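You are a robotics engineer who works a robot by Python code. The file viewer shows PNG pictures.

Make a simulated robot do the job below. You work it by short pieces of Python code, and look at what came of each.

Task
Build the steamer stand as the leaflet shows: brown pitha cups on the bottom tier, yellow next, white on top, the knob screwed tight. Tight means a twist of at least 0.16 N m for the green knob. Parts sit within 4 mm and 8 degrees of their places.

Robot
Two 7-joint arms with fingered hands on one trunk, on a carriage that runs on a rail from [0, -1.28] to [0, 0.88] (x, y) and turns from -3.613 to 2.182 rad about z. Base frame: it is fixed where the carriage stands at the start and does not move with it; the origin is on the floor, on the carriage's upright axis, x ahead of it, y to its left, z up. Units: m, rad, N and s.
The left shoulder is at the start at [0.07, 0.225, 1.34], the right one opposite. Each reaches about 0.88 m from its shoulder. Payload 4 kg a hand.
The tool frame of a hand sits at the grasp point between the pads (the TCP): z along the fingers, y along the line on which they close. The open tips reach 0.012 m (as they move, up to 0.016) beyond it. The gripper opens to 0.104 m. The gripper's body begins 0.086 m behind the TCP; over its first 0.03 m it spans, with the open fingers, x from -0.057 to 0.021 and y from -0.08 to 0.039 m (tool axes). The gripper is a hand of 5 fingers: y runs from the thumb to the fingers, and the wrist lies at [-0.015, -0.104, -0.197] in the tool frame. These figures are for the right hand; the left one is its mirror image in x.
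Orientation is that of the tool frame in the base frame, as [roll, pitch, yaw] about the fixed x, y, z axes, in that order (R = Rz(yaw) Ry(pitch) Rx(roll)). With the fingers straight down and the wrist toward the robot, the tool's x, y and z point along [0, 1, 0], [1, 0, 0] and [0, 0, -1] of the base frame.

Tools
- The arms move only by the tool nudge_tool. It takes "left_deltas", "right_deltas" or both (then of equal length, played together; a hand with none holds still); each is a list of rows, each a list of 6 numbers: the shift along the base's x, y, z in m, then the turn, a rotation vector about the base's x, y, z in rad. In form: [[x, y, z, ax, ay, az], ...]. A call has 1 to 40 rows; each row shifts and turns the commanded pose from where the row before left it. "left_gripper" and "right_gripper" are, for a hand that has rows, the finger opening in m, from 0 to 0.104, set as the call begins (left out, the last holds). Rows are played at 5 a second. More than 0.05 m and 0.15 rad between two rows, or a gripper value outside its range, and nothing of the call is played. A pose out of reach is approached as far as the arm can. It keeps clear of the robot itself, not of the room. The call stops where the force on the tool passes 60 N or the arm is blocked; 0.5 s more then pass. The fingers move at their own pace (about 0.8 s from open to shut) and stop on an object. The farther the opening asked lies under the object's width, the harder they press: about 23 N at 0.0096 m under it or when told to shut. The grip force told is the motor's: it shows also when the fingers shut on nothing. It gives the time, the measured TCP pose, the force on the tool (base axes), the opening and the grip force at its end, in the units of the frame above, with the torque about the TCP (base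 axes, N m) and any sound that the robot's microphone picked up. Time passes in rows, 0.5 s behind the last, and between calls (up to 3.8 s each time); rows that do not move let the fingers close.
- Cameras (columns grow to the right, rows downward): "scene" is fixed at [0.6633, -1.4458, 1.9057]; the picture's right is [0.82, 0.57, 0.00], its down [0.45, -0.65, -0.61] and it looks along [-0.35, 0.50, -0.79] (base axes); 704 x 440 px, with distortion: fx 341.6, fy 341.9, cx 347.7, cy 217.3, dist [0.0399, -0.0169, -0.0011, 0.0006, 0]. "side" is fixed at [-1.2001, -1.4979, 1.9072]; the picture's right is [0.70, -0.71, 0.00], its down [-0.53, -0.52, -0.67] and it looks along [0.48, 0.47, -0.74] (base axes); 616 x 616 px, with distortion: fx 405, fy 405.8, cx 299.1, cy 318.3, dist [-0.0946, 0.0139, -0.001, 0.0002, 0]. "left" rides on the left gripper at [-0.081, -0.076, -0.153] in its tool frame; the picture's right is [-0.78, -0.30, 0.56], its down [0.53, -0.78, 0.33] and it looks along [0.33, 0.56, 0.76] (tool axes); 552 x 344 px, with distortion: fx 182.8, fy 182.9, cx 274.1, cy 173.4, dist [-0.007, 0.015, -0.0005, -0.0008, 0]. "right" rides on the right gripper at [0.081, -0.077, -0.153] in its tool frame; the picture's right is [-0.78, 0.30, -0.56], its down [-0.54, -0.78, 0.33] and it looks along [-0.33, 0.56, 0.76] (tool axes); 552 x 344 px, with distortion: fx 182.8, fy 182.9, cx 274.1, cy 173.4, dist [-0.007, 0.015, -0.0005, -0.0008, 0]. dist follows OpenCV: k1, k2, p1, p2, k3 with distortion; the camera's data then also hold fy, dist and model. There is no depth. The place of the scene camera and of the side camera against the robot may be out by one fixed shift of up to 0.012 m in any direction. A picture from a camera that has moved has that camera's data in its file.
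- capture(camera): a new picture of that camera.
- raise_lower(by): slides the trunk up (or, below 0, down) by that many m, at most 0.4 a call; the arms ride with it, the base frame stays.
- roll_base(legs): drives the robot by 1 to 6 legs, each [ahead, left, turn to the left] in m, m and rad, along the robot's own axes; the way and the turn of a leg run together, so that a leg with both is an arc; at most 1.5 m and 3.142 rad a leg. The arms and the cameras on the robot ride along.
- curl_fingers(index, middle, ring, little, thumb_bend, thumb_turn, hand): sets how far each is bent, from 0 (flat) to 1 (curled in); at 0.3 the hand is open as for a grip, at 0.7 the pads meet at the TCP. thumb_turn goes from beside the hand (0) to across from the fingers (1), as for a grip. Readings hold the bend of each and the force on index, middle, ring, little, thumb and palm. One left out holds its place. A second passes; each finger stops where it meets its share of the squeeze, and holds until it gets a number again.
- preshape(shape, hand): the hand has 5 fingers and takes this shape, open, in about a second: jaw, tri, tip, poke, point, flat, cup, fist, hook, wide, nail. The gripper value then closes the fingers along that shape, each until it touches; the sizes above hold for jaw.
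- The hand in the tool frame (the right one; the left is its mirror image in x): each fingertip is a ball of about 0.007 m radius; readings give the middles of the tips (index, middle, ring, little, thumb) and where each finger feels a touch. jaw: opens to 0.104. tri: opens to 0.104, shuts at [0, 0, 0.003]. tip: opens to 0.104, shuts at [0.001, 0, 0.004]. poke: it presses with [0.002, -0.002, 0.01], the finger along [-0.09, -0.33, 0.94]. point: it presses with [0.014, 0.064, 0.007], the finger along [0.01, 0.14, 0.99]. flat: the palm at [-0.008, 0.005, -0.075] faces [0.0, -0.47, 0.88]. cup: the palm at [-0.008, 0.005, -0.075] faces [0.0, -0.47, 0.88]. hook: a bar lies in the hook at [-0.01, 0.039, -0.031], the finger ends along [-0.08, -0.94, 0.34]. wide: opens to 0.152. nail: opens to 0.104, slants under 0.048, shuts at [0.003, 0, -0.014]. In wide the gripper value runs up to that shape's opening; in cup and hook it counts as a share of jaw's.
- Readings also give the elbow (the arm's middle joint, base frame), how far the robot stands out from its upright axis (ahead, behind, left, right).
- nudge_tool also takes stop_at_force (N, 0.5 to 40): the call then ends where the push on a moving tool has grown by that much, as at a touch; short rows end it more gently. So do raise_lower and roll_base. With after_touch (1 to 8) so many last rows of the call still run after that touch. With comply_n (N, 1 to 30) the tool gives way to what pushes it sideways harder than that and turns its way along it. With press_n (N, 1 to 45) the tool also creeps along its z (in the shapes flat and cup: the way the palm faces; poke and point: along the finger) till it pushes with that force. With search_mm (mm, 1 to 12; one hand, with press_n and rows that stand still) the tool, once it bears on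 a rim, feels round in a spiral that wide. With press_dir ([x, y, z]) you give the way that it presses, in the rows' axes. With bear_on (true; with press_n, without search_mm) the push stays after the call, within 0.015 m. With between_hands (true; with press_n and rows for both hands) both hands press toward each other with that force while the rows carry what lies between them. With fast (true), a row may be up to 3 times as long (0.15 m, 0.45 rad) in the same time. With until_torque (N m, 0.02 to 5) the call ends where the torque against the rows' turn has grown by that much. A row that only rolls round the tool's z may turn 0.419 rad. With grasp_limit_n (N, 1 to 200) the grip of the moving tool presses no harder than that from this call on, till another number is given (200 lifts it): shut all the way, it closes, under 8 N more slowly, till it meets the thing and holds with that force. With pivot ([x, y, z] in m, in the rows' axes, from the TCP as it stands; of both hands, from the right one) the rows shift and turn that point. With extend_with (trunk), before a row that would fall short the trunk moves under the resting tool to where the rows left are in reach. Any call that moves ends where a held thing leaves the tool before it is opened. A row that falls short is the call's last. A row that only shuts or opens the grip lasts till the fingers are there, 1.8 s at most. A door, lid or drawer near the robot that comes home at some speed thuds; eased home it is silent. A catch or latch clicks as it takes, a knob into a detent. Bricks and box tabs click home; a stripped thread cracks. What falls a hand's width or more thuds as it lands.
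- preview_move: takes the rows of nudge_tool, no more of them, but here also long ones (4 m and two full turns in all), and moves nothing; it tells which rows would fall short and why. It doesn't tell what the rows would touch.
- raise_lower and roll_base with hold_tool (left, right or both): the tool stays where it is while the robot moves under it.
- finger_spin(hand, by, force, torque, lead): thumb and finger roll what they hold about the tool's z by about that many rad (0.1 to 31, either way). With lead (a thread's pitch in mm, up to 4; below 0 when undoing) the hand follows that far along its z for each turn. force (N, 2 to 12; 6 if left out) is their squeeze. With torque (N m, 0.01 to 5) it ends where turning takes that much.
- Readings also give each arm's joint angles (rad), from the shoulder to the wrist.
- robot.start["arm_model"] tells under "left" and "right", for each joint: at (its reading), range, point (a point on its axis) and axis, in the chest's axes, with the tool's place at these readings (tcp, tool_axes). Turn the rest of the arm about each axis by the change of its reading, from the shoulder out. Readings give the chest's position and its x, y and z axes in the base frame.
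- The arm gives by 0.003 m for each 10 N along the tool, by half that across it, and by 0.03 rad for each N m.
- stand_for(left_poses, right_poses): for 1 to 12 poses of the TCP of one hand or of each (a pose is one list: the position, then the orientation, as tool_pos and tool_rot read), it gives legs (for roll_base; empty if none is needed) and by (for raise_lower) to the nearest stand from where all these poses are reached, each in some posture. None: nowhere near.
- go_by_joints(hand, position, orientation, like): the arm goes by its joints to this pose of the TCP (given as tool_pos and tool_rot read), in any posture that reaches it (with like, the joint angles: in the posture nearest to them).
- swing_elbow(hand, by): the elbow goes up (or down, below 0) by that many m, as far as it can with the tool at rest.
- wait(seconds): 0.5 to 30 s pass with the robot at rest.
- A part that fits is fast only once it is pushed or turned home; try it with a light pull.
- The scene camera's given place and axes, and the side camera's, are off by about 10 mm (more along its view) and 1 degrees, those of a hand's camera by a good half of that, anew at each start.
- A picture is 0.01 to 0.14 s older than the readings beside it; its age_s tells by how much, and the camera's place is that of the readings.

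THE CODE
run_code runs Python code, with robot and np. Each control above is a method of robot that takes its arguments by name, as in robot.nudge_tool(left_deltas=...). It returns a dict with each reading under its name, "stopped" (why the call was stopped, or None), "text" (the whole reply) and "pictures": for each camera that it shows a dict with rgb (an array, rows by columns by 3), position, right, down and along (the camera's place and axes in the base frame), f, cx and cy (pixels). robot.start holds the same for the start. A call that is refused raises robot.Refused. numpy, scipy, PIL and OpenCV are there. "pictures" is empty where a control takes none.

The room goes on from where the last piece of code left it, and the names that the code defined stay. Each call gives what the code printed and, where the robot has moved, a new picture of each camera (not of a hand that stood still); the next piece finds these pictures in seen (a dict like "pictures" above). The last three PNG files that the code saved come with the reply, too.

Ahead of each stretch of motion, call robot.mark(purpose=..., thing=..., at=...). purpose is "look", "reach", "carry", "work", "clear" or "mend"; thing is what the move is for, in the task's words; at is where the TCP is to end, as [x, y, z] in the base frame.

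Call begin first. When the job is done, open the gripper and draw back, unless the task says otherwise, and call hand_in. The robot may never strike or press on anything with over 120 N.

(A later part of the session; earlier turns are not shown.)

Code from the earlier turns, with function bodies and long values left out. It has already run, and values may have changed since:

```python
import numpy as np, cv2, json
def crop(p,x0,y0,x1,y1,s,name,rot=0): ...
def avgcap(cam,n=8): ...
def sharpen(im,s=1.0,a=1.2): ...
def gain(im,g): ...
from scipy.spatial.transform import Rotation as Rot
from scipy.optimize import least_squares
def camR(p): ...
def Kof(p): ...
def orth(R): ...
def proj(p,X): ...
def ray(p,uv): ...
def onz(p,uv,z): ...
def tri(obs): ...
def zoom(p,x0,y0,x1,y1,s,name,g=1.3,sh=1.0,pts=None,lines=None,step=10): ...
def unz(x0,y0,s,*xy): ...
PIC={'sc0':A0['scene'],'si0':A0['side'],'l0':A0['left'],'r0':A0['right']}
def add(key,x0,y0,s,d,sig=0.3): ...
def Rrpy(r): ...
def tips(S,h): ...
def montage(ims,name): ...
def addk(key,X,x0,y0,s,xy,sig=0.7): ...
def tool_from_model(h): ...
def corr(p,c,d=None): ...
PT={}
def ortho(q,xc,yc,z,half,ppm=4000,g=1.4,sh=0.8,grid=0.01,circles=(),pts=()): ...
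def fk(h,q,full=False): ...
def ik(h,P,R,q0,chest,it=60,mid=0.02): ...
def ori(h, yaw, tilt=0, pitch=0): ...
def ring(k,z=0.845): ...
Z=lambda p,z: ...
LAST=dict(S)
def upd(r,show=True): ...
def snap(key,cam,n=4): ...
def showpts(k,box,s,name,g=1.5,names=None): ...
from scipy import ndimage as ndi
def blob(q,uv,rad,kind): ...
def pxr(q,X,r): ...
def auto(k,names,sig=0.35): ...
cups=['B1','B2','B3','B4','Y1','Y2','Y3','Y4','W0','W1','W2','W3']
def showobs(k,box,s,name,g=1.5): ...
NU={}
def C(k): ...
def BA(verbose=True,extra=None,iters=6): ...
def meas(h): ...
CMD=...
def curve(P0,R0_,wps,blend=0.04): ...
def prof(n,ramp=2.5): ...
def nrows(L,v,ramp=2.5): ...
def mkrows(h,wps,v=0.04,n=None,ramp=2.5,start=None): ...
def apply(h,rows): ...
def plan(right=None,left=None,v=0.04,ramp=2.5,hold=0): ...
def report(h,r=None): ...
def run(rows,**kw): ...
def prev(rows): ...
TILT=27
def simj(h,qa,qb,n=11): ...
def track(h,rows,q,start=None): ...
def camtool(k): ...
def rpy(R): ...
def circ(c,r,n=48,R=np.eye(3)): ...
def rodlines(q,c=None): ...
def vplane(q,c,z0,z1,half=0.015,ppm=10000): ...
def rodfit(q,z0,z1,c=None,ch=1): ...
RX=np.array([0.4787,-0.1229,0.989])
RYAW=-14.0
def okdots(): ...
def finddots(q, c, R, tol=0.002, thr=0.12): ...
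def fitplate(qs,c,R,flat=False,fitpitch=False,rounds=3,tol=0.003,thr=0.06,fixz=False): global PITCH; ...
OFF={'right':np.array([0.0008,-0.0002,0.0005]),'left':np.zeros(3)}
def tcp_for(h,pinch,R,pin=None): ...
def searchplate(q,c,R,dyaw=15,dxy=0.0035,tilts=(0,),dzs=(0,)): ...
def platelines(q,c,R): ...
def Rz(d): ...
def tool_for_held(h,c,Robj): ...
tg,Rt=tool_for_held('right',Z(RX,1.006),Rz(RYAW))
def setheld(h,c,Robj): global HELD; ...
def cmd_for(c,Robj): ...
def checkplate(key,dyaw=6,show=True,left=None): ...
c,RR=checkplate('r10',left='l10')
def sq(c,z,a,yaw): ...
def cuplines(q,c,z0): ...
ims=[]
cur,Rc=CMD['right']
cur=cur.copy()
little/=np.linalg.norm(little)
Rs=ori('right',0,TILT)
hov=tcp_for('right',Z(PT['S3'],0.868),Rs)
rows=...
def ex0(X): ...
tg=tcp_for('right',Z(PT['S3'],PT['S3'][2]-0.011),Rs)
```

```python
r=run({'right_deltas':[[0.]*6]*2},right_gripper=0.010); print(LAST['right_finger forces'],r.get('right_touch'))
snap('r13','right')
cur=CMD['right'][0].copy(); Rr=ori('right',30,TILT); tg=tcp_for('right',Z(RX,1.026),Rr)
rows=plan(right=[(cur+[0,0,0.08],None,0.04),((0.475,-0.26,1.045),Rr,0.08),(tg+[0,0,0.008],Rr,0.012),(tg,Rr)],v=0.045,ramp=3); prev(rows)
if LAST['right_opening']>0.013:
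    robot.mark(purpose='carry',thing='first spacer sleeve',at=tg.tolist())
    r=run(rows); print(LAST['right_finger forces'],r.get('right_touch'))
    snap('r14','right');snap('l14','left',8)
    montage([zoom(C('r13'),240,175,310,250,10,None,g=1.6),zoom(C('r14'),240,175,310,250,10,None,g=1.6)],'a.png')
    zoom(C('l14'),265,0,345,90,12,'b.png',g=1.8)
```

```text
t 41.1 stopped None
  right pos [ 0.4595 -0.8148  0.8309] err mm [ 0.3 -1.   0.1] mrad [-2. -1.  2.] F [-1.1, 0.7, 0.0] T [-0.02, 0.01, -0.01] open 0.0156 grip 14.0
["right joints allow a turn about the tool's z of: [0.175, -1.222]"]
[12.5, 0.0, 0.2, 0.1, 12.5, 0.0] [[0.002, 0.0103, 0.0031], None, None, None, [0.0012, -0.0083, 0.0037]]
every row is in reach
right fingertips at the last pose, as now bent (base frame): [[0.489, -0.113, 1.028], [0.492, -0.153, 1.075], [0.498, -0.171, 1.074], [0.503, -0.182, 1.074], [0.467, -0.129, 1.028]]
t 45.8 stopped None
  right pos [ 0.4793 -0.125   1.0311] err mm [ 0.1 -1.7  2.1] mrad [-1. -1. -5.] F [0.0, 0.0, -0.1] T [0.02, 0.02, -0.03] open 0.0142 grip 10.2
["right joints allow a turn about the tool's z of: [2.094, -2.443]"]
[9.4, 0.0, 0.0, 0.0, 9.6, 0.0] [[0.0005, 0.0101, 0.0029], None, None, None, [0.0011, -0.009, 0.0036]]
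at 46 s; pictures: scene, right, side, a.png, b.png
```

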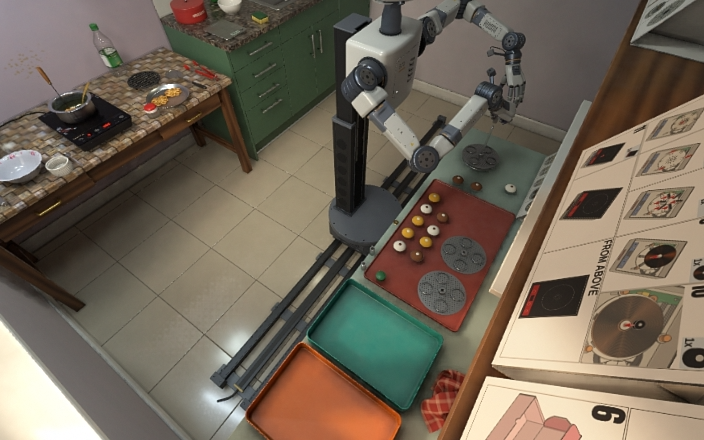

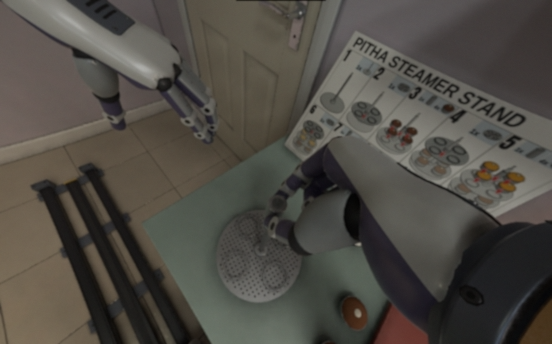

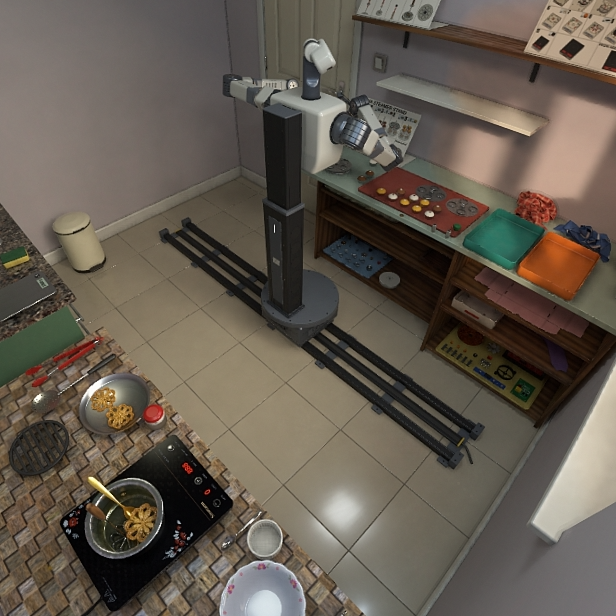

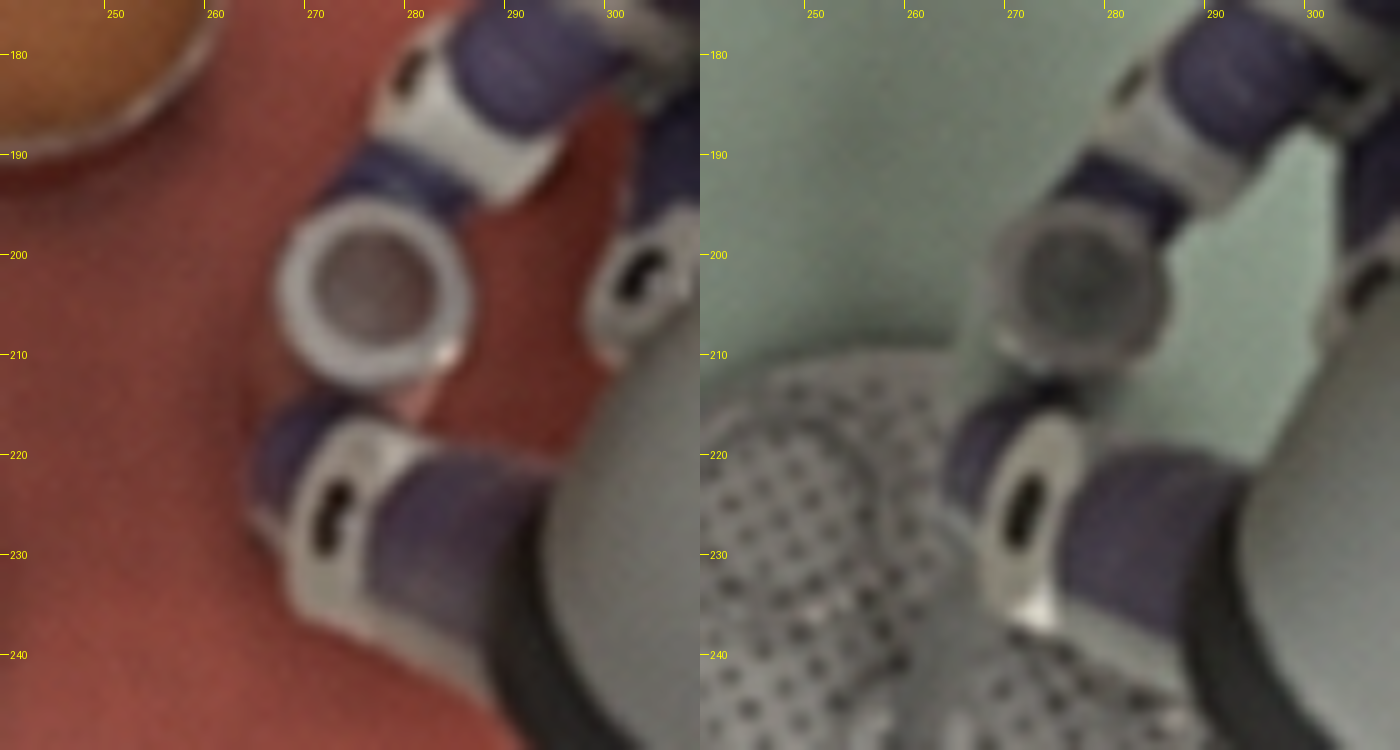

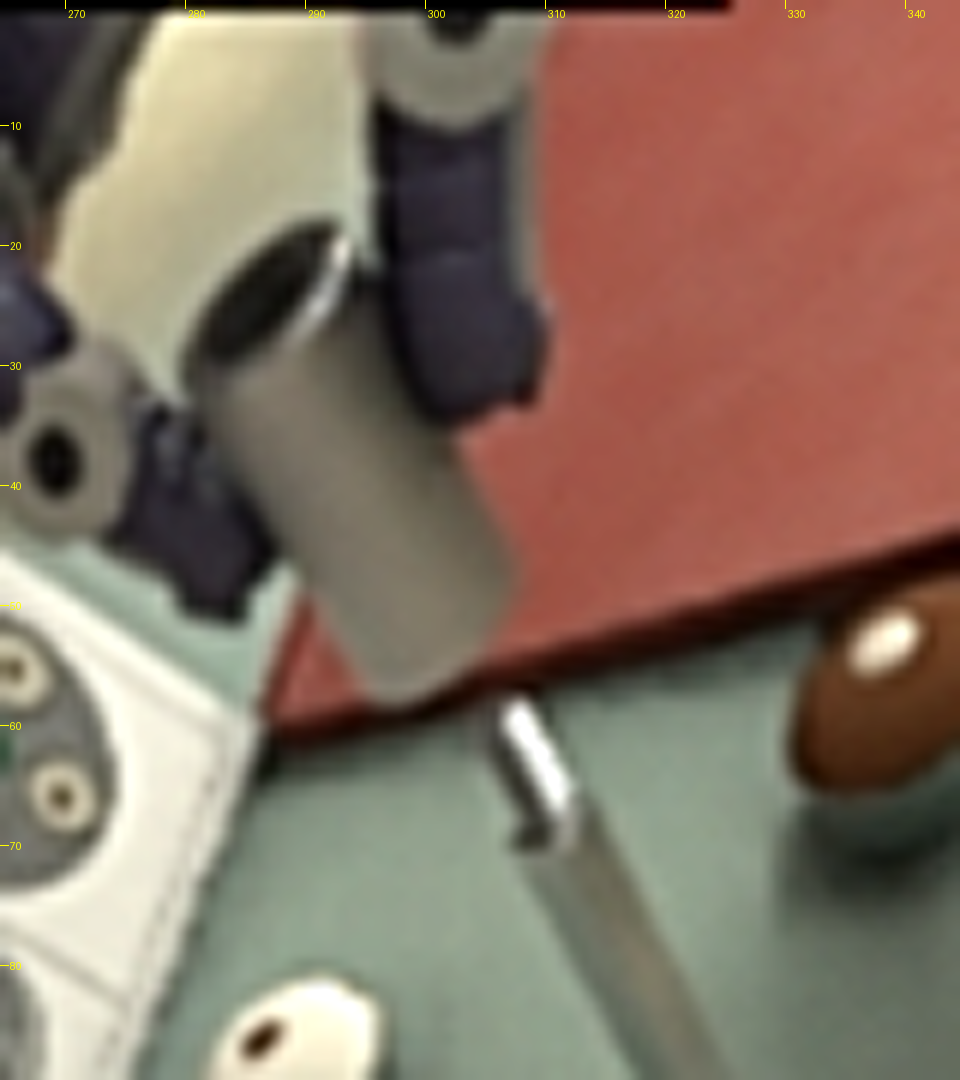

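```python
def sameleft(key,ref='l5'):
    for k in['position','right','down','along']: PIC[key][k]=PIC[ref][k]
    NU[key]=NU.get(ref,np.zeros(6)).copy()
sameleft('l14')
def edge_pts(q,uv,nrm,w=1.8,ming=2.0):
    src=q.get('f32',q['rgb']).astype(np.float32); t=np.arange(-w-0.6,w+0.61,0.2)
    P=uv[:,None,:]+t[None,:,None]*nrm[:,None,:]; tan=np.c_[-nrm[:,1],nrm[:,0]]
    V=0
    for o in(-0.6,0,0.6):
        Q=P+o*tan[:,None,:]; V=V+np.stack([ndi.map_coordinates(src[...,j],[Q[...,1],Q[...,0]],order=3,mode='nearest',prefilter=True) for j in range(3)],-1)/3
    G=np.linalg.norm(np.gradient(ndi.gaussian_filter1d(V,1.0,axis=1),0.2,axis=1),axis=2); G=G[:,3:-3]; tt=t[3:-3]
    i=G.argmax(1); ok=(i>0)&(i<len(tt)-1)&(G.max(1)>ming); i=np.clip(i,1,len(tt)-2); n=np.arange(len(i))
    a,b,c_=G[n,i-1],G[n,i],G[n,i+1]; d=0.5*(a-c_)/np.minimum(a-2*b+c_,-1e-9)
    return uv+(tt[i]+0.2*d)[:,None]*nrm,ok
def edgefit(model,x0,prior,rounds=4,w=2.0):
    # model(x) -> list of (cam, pts Nx3, pts2 Nx3 (a small step along the contour))
    x=np.array(x0,float); x0=x.copy()
    for it in range(rounds):
        T=[]
        for q,P,P2 in model(x):
            u=proj(q,P); t=proj(q,P2)-u; t/=np.linalg.norm(t,axis=1,keepdims=True); n=np.c_[t[:,1],-t[:,0]]
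            e,ok=edge_pts(q,u,n,w if it<rounds-1 else 1.2); T.append((e,n,ok))
        def res(x): return np.r_[np.concatenate([(((proj(q,P)-e)*n).sum(1))[ok] for (q,P,_),(e,n,ok) in zip(model(x),T)]),0.3*(x-x0)/prior]
        o=least_squares(res,x,loss='cauchy',f_scale=0.3,x_scale=np.array(prior)); x=o.x
    return x,np.median(np.abs(o.fun)),[int(t[2].sum()) for t in T]
def arc(q,c,R,rad,a0,a1,n=16):
    # angles in degrees from the direction toward the camera
    d=R.T@(q['position']-c); b=np.arctan2(d[1],d[0]); a=b+np.radians(np.linspace(a0,a1,n))
    f=lambda a:c+np.c_[rad*np.cos(a),rad*np.sin(a),0*a]@R.T
    return (q,f(a),f(a+0.01))
def side(q,c,R,rad,sgn,z0,z1,n=8):
    d=R.T@(q['position']-c); b=np.arctan2(d[1],d[0])+sgn*np.arccos(min(1,rad/np.hypot(d[0],d[1])))
    f=lambda z:c+np.c_[rad*np.cos(b)+0*z,rad*np.sin(b)+0*z,z]@R.T
    z=np.linspace(z0,z1,n); return (q,f(z),f(z+0.001))
def tiltR(a,b): return Rot.from_rotvec([a,b,0]).as_matrix()
def mlines(model,x,q): return [proj(q,P) for qq,P,_ in model(x) if qq is q]
def fitsleeve(kr,kl,top,show=True):
    qr,ql=C(kr),C(kl)
    def model(x):
        c=x[:3]; R=tiltR(x[3],x[4]); ro,ri,H=x[5:8]
        return [arc(qr,c,R,ri,0,340,24),arc(qr,c,R,ro,70,130,6),arc(qr,c,R,ro,-130,-70,6),
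                side(ql,c,R,ro,1,-H+0.001,-0.021),side(ql,c,R,ro,-1,-H+0.001,-0.021),arc(ql,c-H*R[:,2],R,ro,-70,70,12),arc(ql,c,R,ro,110,250,12),
                side(qr,c,R,ro,1,-0.018,-0.004,5),side(qr,c,R,ro,-1,-0.018,-0.004,5)]
    x,e,n=edgefit(model,np.r_[top,0,0,0.0097,0.0062,0.036],np.array([0.004]*3+[0.06]*2+[0.0004,0.0004,0.001]))
    R=tiltR(x[3],x[4]); print('sleeve top',x[:3].round(4),'bottom',(x[:3]-x[7]*R[:,2]).round(4),'tilt deg',np.degrees(x[3:5]).round(1),'ro ri H',x[5:].round(4),'err',round(e,2),n)
    if show:
        u=proj(qr,x[:3])[0]; v=proj(ql,x[:3]-0.02*R[:,2])[0]
        montage([zoom(qr,u[0]-25,u[1]-20,u[0]+25,u[1]+40,12,None,g=1.8,lines=mlines(model,x,qr)),zoom(ql,v[0]-30,v[1]-30,v[0]+30,v[1]+50,10,None,g=1.8,lines=mlines(model,x,ql)+[proj(ql,circ(Z(RX,0.989),0.003))])],'a.png')
    return x[:3],R,x[7]
ca,Ra=fitplate([C('l14')],Z(RX,0.822),Rz(-14.5)); cr,Rr_=fitplate([C('r14')],Z(RX,0.822),Rz(-14.5))
top0=tri([(C('r14'),unz(240,175,10,(1080-700,288))[0]),(C('l14'),unz(265,0,12,(265,300))[0])]); print(top0)
st,sR,sH=fitsleeve('r14','l14',top0[0])
```

```text
plate [ 0.486  -0.1301  0.8071] rotvec deg [ -4.09  -4.46 -13.  ] n [86] rms 0.35 pitch 7.421
plate [ 0.4764 -0.123   0.833 ] rotvec deg [ -8.89  13.12 -13.35] n [79] rms 0.47 pitch 7.421
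(array([ 0.47957501, -0.12200952,  1.03863095]), [[0.2, -0.4], [0.4, -0.1]])
sleeve top [ 0.4792 -0.1218  1.0388] bottom [ 0.4789 -0.1203  1.0039] tilt deg [2.3 0.6] ro ri H [0.0092 0.0057 0.0349] err 0.11 [22, 6, 6, 8, 7, 11, 12, 5, 4]
at 46 s; pictures: a.png
```

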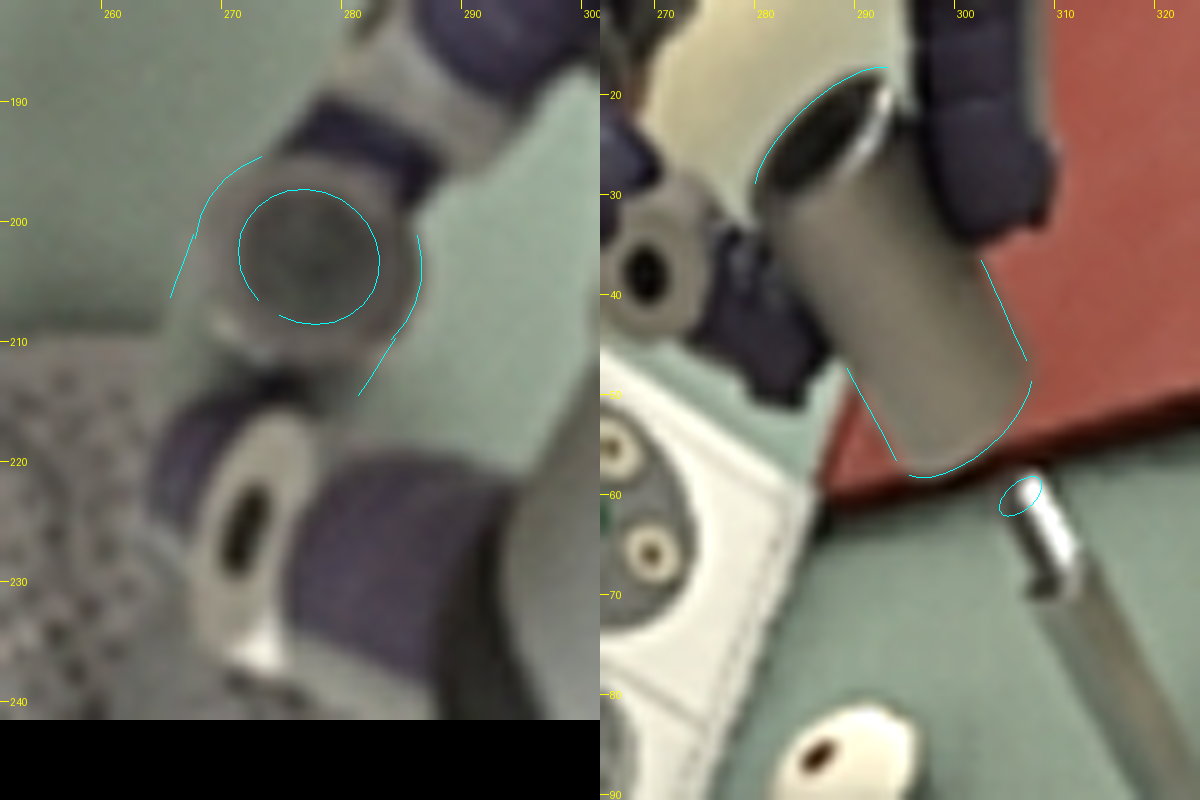

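```python
for k in['l14','r14']:
    a,b=searchplate(C(k),Z(RX,0.822),Rz(-14.5),dyaw=12,dxy=0.003); a,b=fitplate([C(k)],a,b,tol=0.002); a,b=fitplate([C(k)],Z(a,0.822),b,tol=0.002,fixz=True)
    if k=='l14': ca,Ra=a,b
    else: cr,Rr_=a,b
for z0,z1 in[(0.92,0.935),(0.935,0.95),(0.95,0.965)]: print(np.round(rodfit(C('l14'),z0,z1),2))
montage([zoom(C('r14'),205,195,315,315,7,None,g=1.8,lines=platelines(C('r14'),cr,Rr_)),zoom(C('l14'),295,80,405,180,7,None,g=1.6,lines=platelines(C('l14'),ca,Ra))],'a.png')
```

```text
score 0.056
plate [ 0.4797 -0.1253  0.8212] rotvec deg [  0.02   0.25 -11.12] n [160] rms 0.1 pitch 7.421
plate [ 0.4794 -0.1248  0.822 ] rotvec deg [  0.19   0.34 -11.1 ] n [160] rms 0.1 pitch 7.421
score 0.059
plate [ 0.4775 -0.1243  0.8218] rotvec deg [  0.04   0.29 -11.1 ] n [141] rms 0.11 pitch 7.421
plate [ 0.4775 -0.1243  0.822 ] rotvec deg [ -0.     0.32 -11.1 ] n [141] rms 0.11 pitch 7.421
[-53.04  -5.04   5.34   0.94   0.87]
[-53.04  -5.17   5.21   0.88   0.58]
[-53.04  -5.27   4.77   0.93   0.42]
at 46 s; pictures: a.png
```

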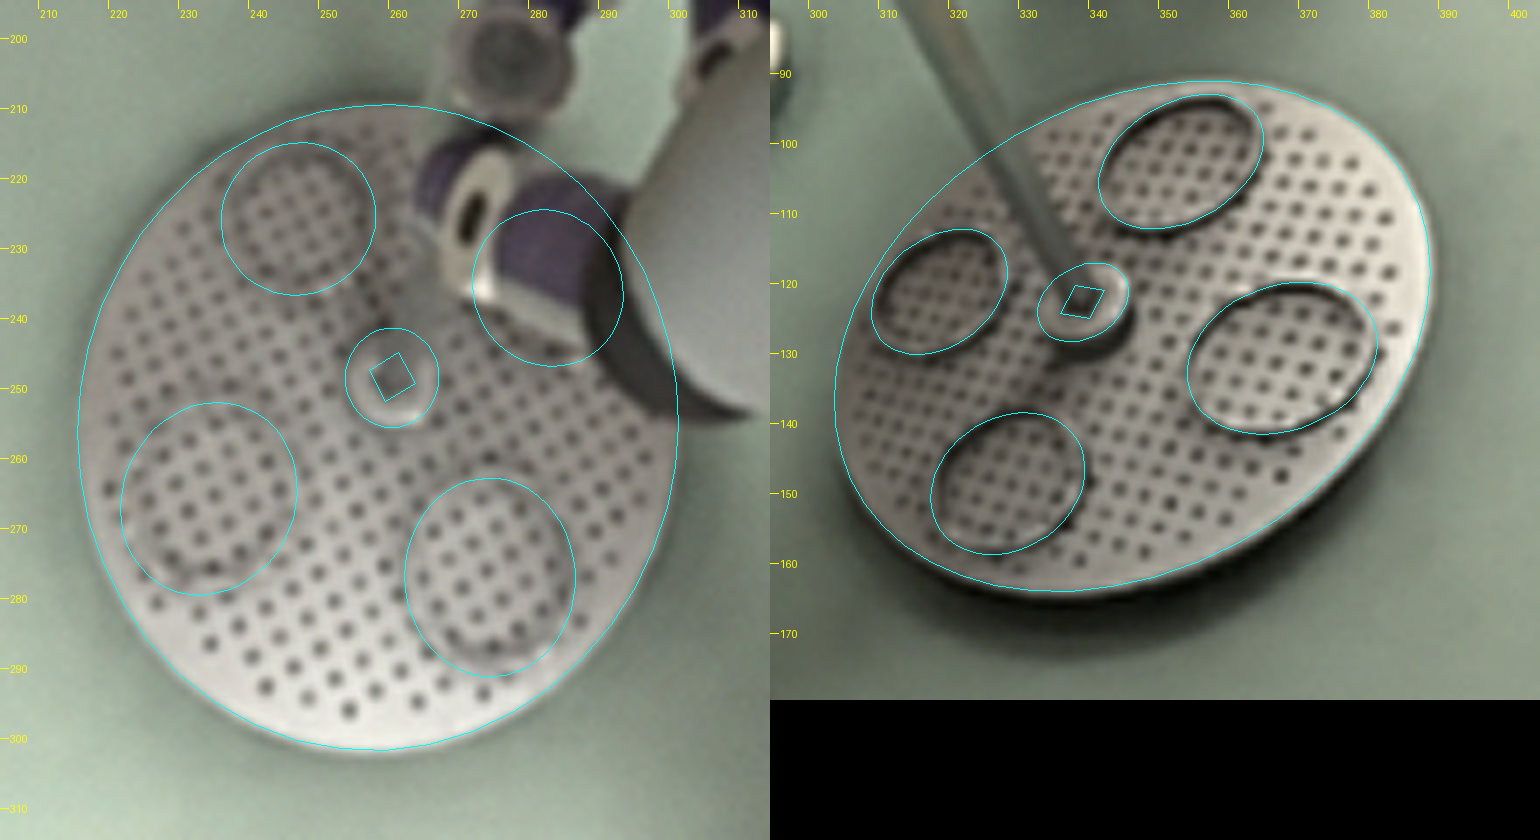

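```python
sR2=tiltR(np.radians(1.6),np.radians(0.1)); foot=st-0.0355*sR2[:,2]; print(foot)
setheld('right',foot,sR2)
tx=RX+0.0003*np.array([0.5,-0.866,0])
a=cmd_for(Z(tx,0.994),np.eye(3)); b=cmd_for(Z(tx,0.955),np.eye(3))
rows={'right_deltas':mkrows('right',[a],n=3,ramp=1)+mkrows('right',[b],n=9,ramp=0.5,start=a)}
robot.mark(purpose='carry',thing='first spacer sleeve',at=b[0].tolist())
r=run(rows,stop_at_force=2.5); print(LAST['right_finger forces'],r.get('right_touch'))
snap('r15','right');snap('l15','left',8);sameleft('l15')
montage([zoom(C('r15'),240,175,310,250,10,None,g=1.8),zoom(C('l15'),275,20,345,110,9,None,g=1.8)],'a.png')
```

```text
[ 0.47916452 -0.12076354  1.00332959]
t 48.6 stopped None
  right pos [ 0.4787 -0.1252  0.982 ] err mm [-0.1 -0.3  1.2] mrad [ 3.  0. -3.] F [0.6, -0.5, -0.3] T [0.01, -0.01, 0.0] open 0.0144 grip 10.9
["right joints allow a turn about the tool's z of: [1.92, -2.269]"]
[9.2, 0.0, 0.0, 0.0, 9.1, 0.0] [[-0.0002, 0.0091, 0.0023], None, None, None, [0.001, -0.0094, 0.0028]]
at 49 s; pictures: scene, right, side, a.png
```

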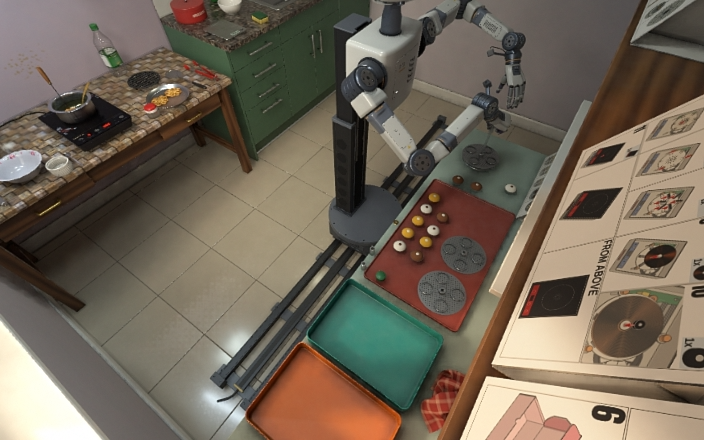

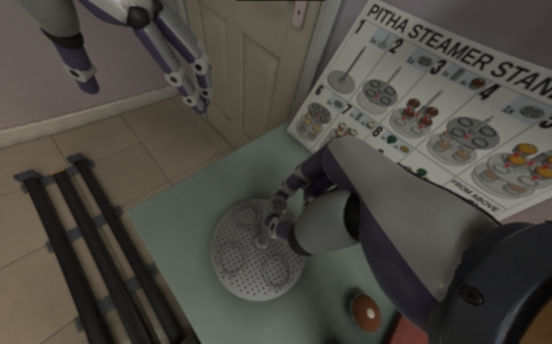

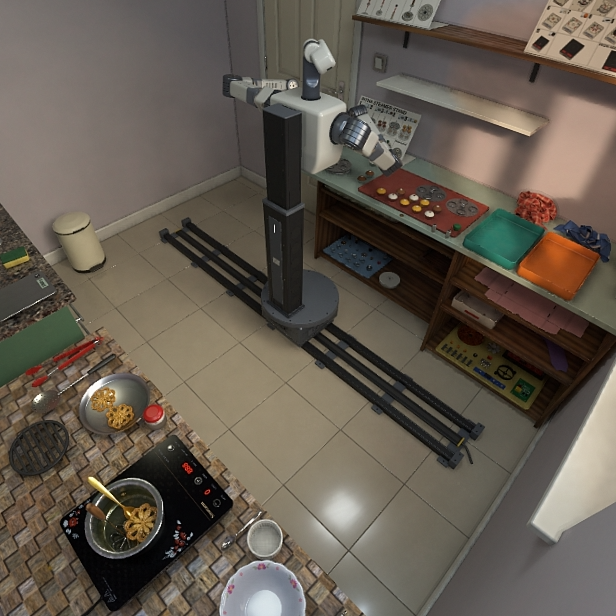

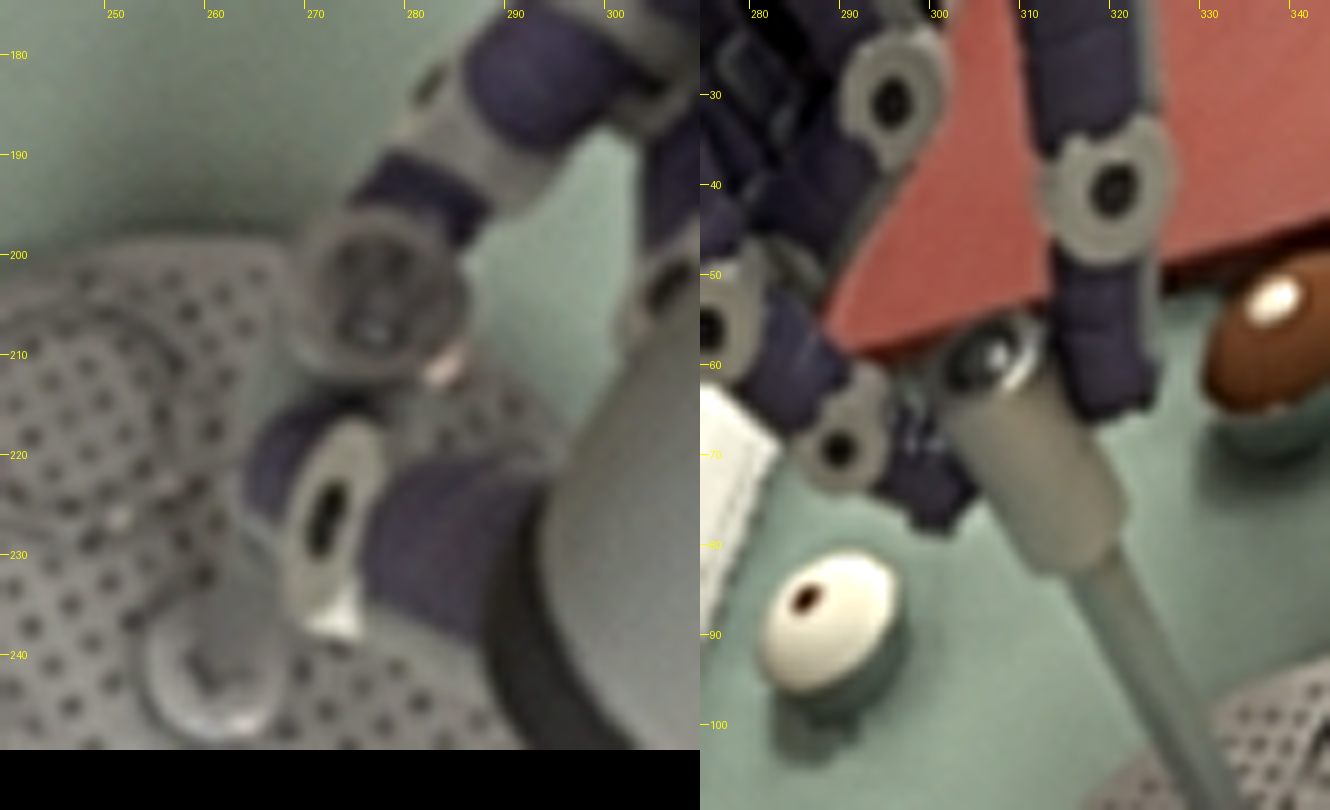

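```python
b=cmd_for(Z(tx,0.8350),np.eye(3))
robot.mark(purpose='carry',thing='first spacer sleeve',at=b[0].tolist())
r=run(plan(right=[b],v=0.02,ramp=3)); print(LAST['right_finger forces'],r.get('right_touch'))
snap('r16','right');snap('l16','left',8);sameleft('l16')
a,b_=searchplate(C('r16'),Z(RX,0.822),Rz(-11.1),dyaw=4,dxy=0.003); a,b_=fitplate([C('r16')],a,b_,tol=0.002)
L=lambda q:[proj(q,circ(Z(RX,z),0.0093)) for z in(0.835,0.870)]
montage([zoom(C('r16'),230,165,320,265,8,None,g=1.8,lines=L(C('r16'))),zoom(C('l16'),305,80,365,140,12,None,g=1.8,lines=L(C('l16')))],'a.png')
```

```text
t 50.7 stopped None
  right pos [ 0.4782 -0.1238  0.8622] err mm [-0.6  1.1  1.4] mrad [ 3.  0. -3.] F [0.4, -1.5, 0.5] T [-0.01, 0.0, -0.03] open 0.0145 grip 10.6
["right joints allow a turn about the tool's z of: [1.047, -1.92]"]
[9.5, 0.0, 0.0, 0.1, 9.7, 0.0] [[0.0007, 0.0094, 0.0027], None, None, None, [0.0007, -0.0085, 0.0036]]
score 0.094
plate [ 0.4792 -0.1229  0.8235] rotvec deg [ -0.04   0.3  -11.2 ] n [136] rms 0.11 pitch 7.421
at 51 s; pictures: scene, right, side, a.png
```

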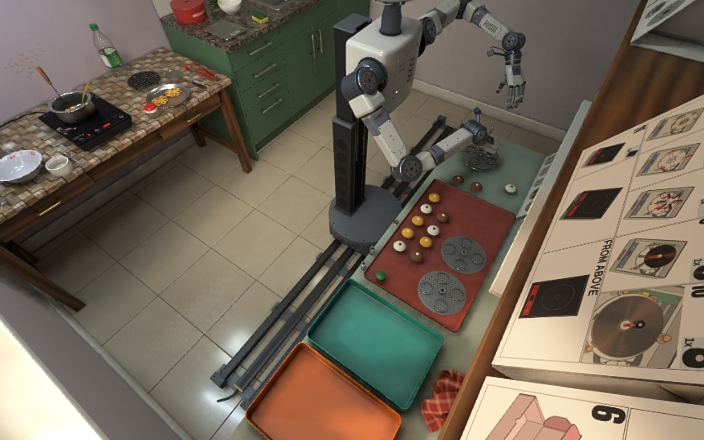

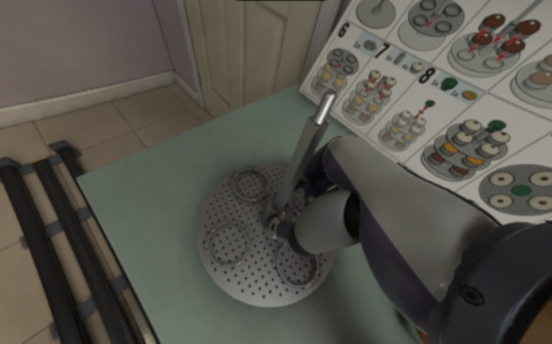

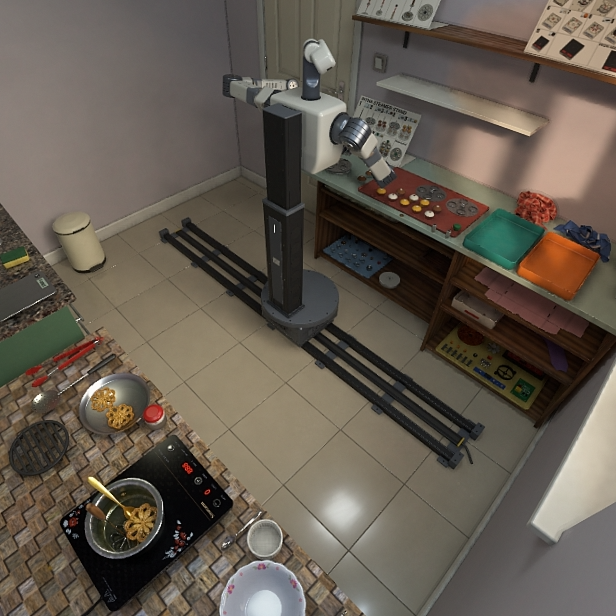

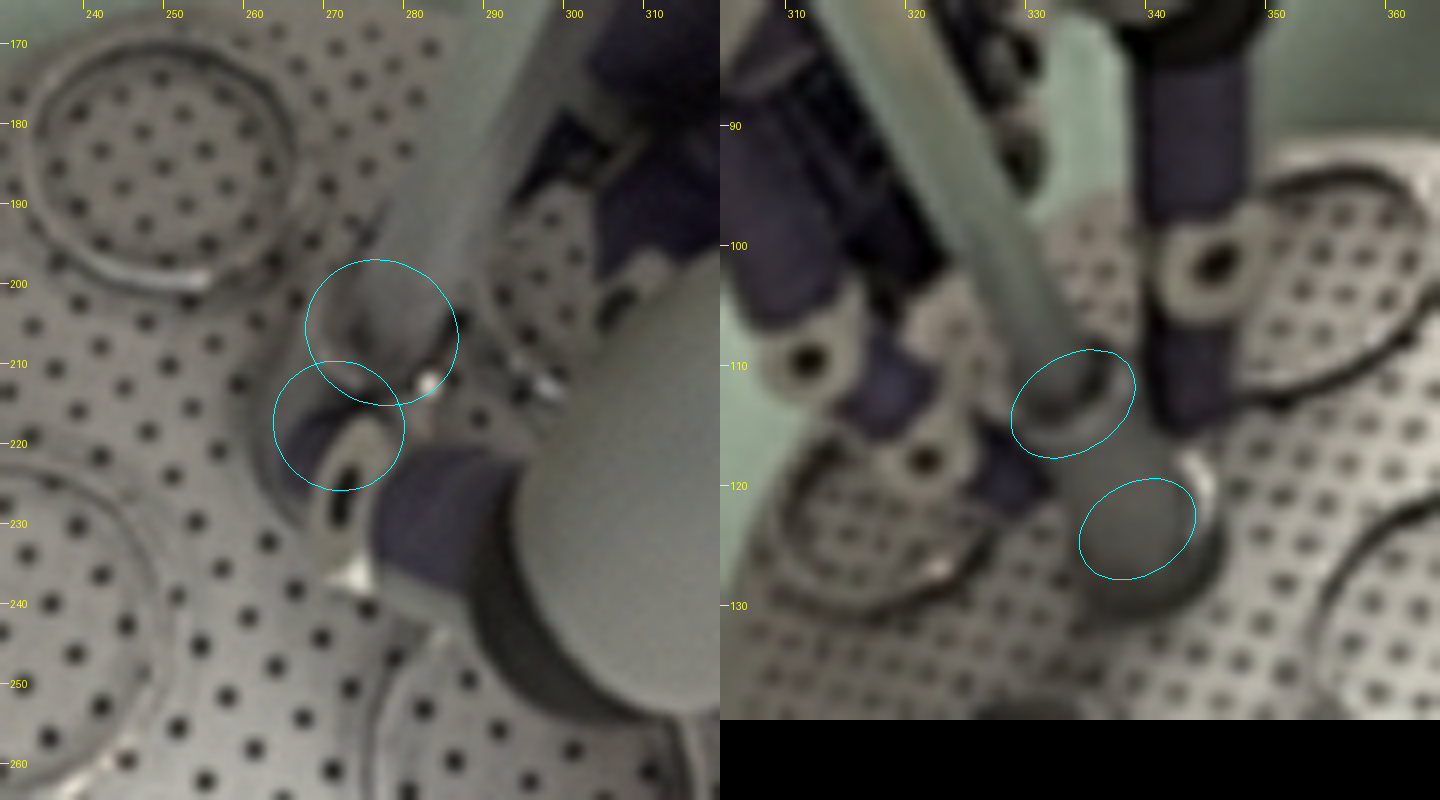

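```python
sameleft('l9');sameleft('l10')
p,R=camtool('r9')
X,e=tri([(C('r9'),unz(185,140,5,(612,318))[0]),(C('l9'),[300.6,39.3])]); print('mid DIP disc',(R.T@(X-p)).round(4),e)
X,e=tri([(C('r9'),unz(185,140,5,(607,215))[0]),(C('l9'),[289.5,59])]); print('mid PIP disc',(R.T@(X-p)).round(4),e)
X,e=tri([(C('r9'),unz(185,140,5,(431,455))[0]),(C('l9'),[327.2,47.5])]); print('thumb IP disc',(R.T@(X-p)).round(4),e)
snap('sc4','scene',6)
zoom(C('l9'),255,0,345,100,10,'a.png',g=3,lines=[proj(C('l9'),p+np.array([[-0.01,y,z] for y in(-0.02,0.04)])@R.T) for z in(-0.012,-0.02)]);
```

```text
mid DIP disc [-0.0028 -0.0026 -0.0412] [[-0.2, 0.4], [-0.3, -0.0]]
mid PIP disc [-0.0042  0.0215 -0.0304] [[-1.1, 1.7], [-1.4, -0.2]]
thumb IP disc [ 0.008  -0.028  -0.0169] [[-0.0, 0.0], [-0.0, 0.0]]
at 51 s; pictures: a.png
```

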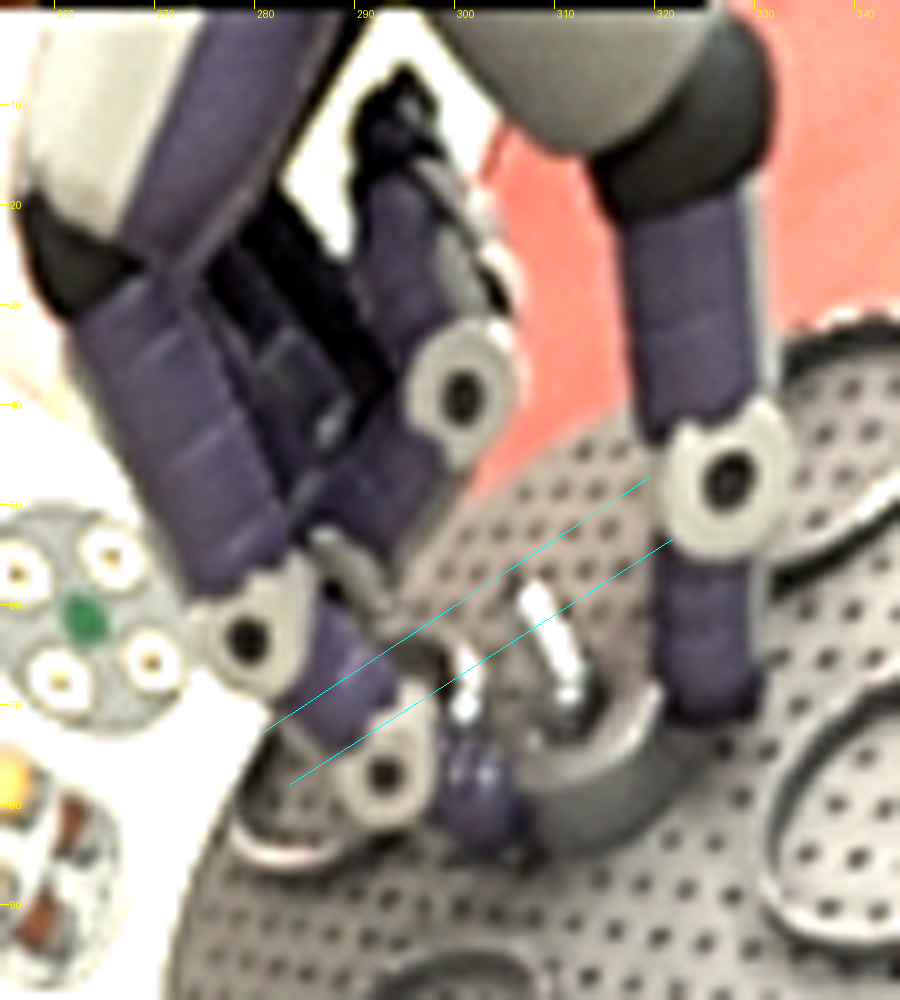

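```python
auto('r12',['Y2','Y3','Y4','B3','B4','W2','W3','P2','P3']); BA(False,extra=ex0)
for n in['B4','W3','Y4','Y3']:
    qs=[C('r11'),C('r12')]
    def model(x): return [arc(q,x[:3],np.eye(3),x[3],0,350,36) for q in qs]
    x,e,nn=edgefit(model,np.r_[PT[n]-[0,0,0.0125],0.023],np.array([0.002]*3+[0.002]),w=1.5); print(n,((x[:3]-PT[n])*1000).round(1),round(x[3],4),round(e,2),nn)
    if n=='B4': ims=[zoom(q,*(proj(q,x[:3])[0]-35),*(proj(q,x[:3])[0]+35),8,None,g=1.6,lines=mlines(model,x,q)) for q in qs]
    if n=='W3': ims+=[zoom(q,*(proj(q,x[:3])[0]-35),*(proj(q,x[:3])[0]+35),8,None,g=1.2,lines=mlines(model,x,q)) for q in qs[1:]]
montage(ims,'a.png')
for n in cups: print(n,PT[n].round(4))
```

```text
r12 {'Y2': [-0.0, -0.4], 'Y3': [0.5, -0.4], 'Y4': [0.4, -0.5], 'B3': [-0.1, -0.6], 'B4': [0.5, -0.6], 'W2': [0.4, -0.5], 'W3': [1.0, -0.1], 'P2': [0.4, -0.5], 'P3': [0.7, -0.4]}
B4 [ -0.2   0.1 -11.2] 0.0245 0.18 [29, 29]
W3 [ -0.1   0.2 -13.5] 0.0241 0.17 [36, 35]
Y4 [  0.3   0.3 -11.8] 0.0236 0.22 [36, 36]
Y3 [  0.8   0.3 -12.2] 0.0237 0.19 [33, 28]
B1 [ 0.4558 -0.3187  0.8299]
B2 [ 0.5356 -0.311   0.8297]
B3 [ 0.4914 -0.5468  0.8362]
B4 [ 0.492  -0.7631  0.8361]
Y1 [ 0.4193 -0.475   0.8363]
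Y2 [ 0.4193 -0.6192  0.8365]
Y3 [ 0.4156 -0.6932  0.8363]
Y4 [ 0.4917 -0.6911  0.8363]
W0 [ 0.6584 -0.2392  0.8297]
W1 [ 0.4196 -0.5467  0.8366]
W2 [ 0.4909 -0.6264  0.8362]
W3 [ 0.4201 -0.7631  0.8362]
at 51 s; pictures: a.png
```

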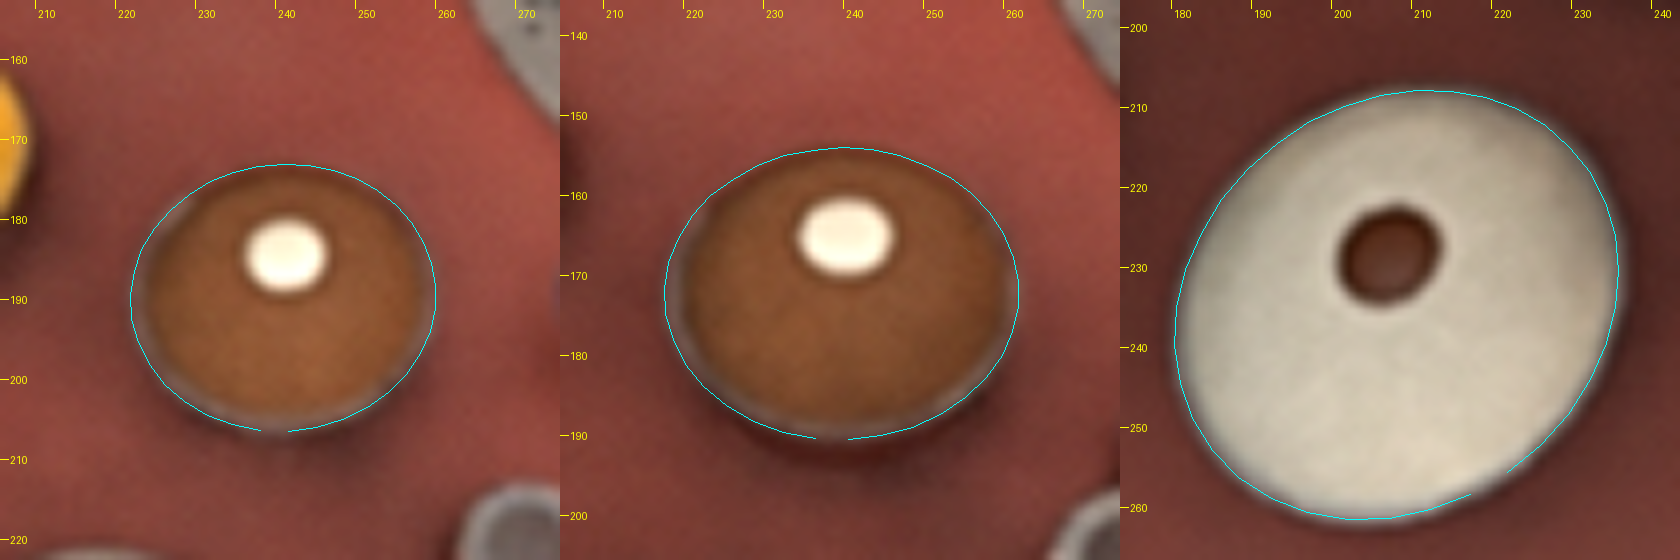

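```python
OFF['right']=np.array([0.0002,-0.0004,0.0007])
CT=10
def sidev(h,R):
    v=-R[:,0]*(1 if h=='right' else -1)*np.array([1,1,0]); return v/np.linalg.norm(v)
def cupgrasp(h,n,yaw):
    R=ori(h,yaw,CT); return tcp_for(h,PT[n]-[0,0,0.0205],R),R
def release(h,opening,thing,n=2):
    robot.mark(purpose='clear',thing=thing,at=CMD[h][0].tolist())
    return run({h+'_deltas':[[0.]*6]*n},**{h+'_gripper':opening})
def go(rows,purpose,thing,h,check=True,**kw):
    if check:
        t=robot.preview_move(**rows)['text']
        if not t.startswith('every row'): print(t); raise RuntimeError('not in reach')
    P=CMD[h][0]+np.array(rows[h+'_deltas'])[:,:3].sum(0)
    robot.mark(purpose=purpose,thing=thing,at=P.tolist()); return run(rows,**kw)
def cupdot(key,n,X):
    q=C(key); uv=proj(q,X)[0]; kind='dark' if n[0]=='W' else 'bright'
    b=blob(q,uv,pxr(q,X,0.0055),kind)
    return None if b is None else onz(q,b,X[2])[0]
def cupview(key,X,s=7,w=55,lines=None,pts=None):
    q=C(key); u=proj(q,X)[0]; return zoom(q,u[0]-w,u[1]-w,u[0]+w,u[1]+w,s,None,g=1.5,lines=lines,pts=pts,step=20)
release('right',0.036,'first spacer sleeve')
cur,Rc=CMD['right']; cur=cur.copy(); lit=sidev('right',Rc)
tg,Rg=cupgrasp('right','B3',45)
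rows=plan(right=[(cur+lit*0.05+[0,0,0.035],None,0.03),(tg+[0,0,0.075],Rg,0.05),(tg,Rg)],v=0.04,ramp=4); print(len(rows['right_deltas']))
r=go(rows,'reach','brown cup','right',right_gripper=0.064)
snap('r17','right'); p,R=camtool('r17'); d=cupdot('r17','B3',PT['B3']); print(d,d-PT['B3'],'in tool',(R.T@(d-[0,0,0.0205]-p)).round(4),LAST['right_finger forces'],LAST['right_fingertips'])
cupview('r17',PT['B3'],pts=proj(C('r17'),PT['B3'])).save('a.png')
```

```text
t 52.2 stopped None
  right pos [ 0.4771 -0.1245  0.8628] err mm [-1.7  0.4  2. ] mrad [ 3.  0. -3.] F [0.6, -0.7, 1.3] T [0.03, 0.03, 0.01] open 0.0374 grip 0.1
["right joints allow a turn about the tool's z of: [1.047, -1.92]"]
17
t 56.0 stopped None
  right pos [ 0.4917 -0.5454  0.8205] err mm [0.1 0.8 1.7] mrad [ 3. -2.  1.] F [0.0, -0.1, 0.4] T [-0.02, 0.06, -0.01] open 0.0641 grip 0.0
["right joints allow a turn about the tool's z of: [2.967, -2.793]"]
[ 0.49156688 -0.5469793   0.83624984] [ 0.00014479 -0.00018171  0.        ] in tool [-0.0014 -0.0007  0.0048] [0.0, 0.0, 0.1, 0.0, 0.1, 0.0] [[0.0006, 0.0391, 0.0042], [-0.009, -0.0041, -0.0471], [-0.0249, -0.0059, -0.0554], [-0.0357, -0.0079, -0.0621], [-0.0003, -0.0401, 0.0027]]
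at 56 s; pictures: scene, right, side, a.png
```

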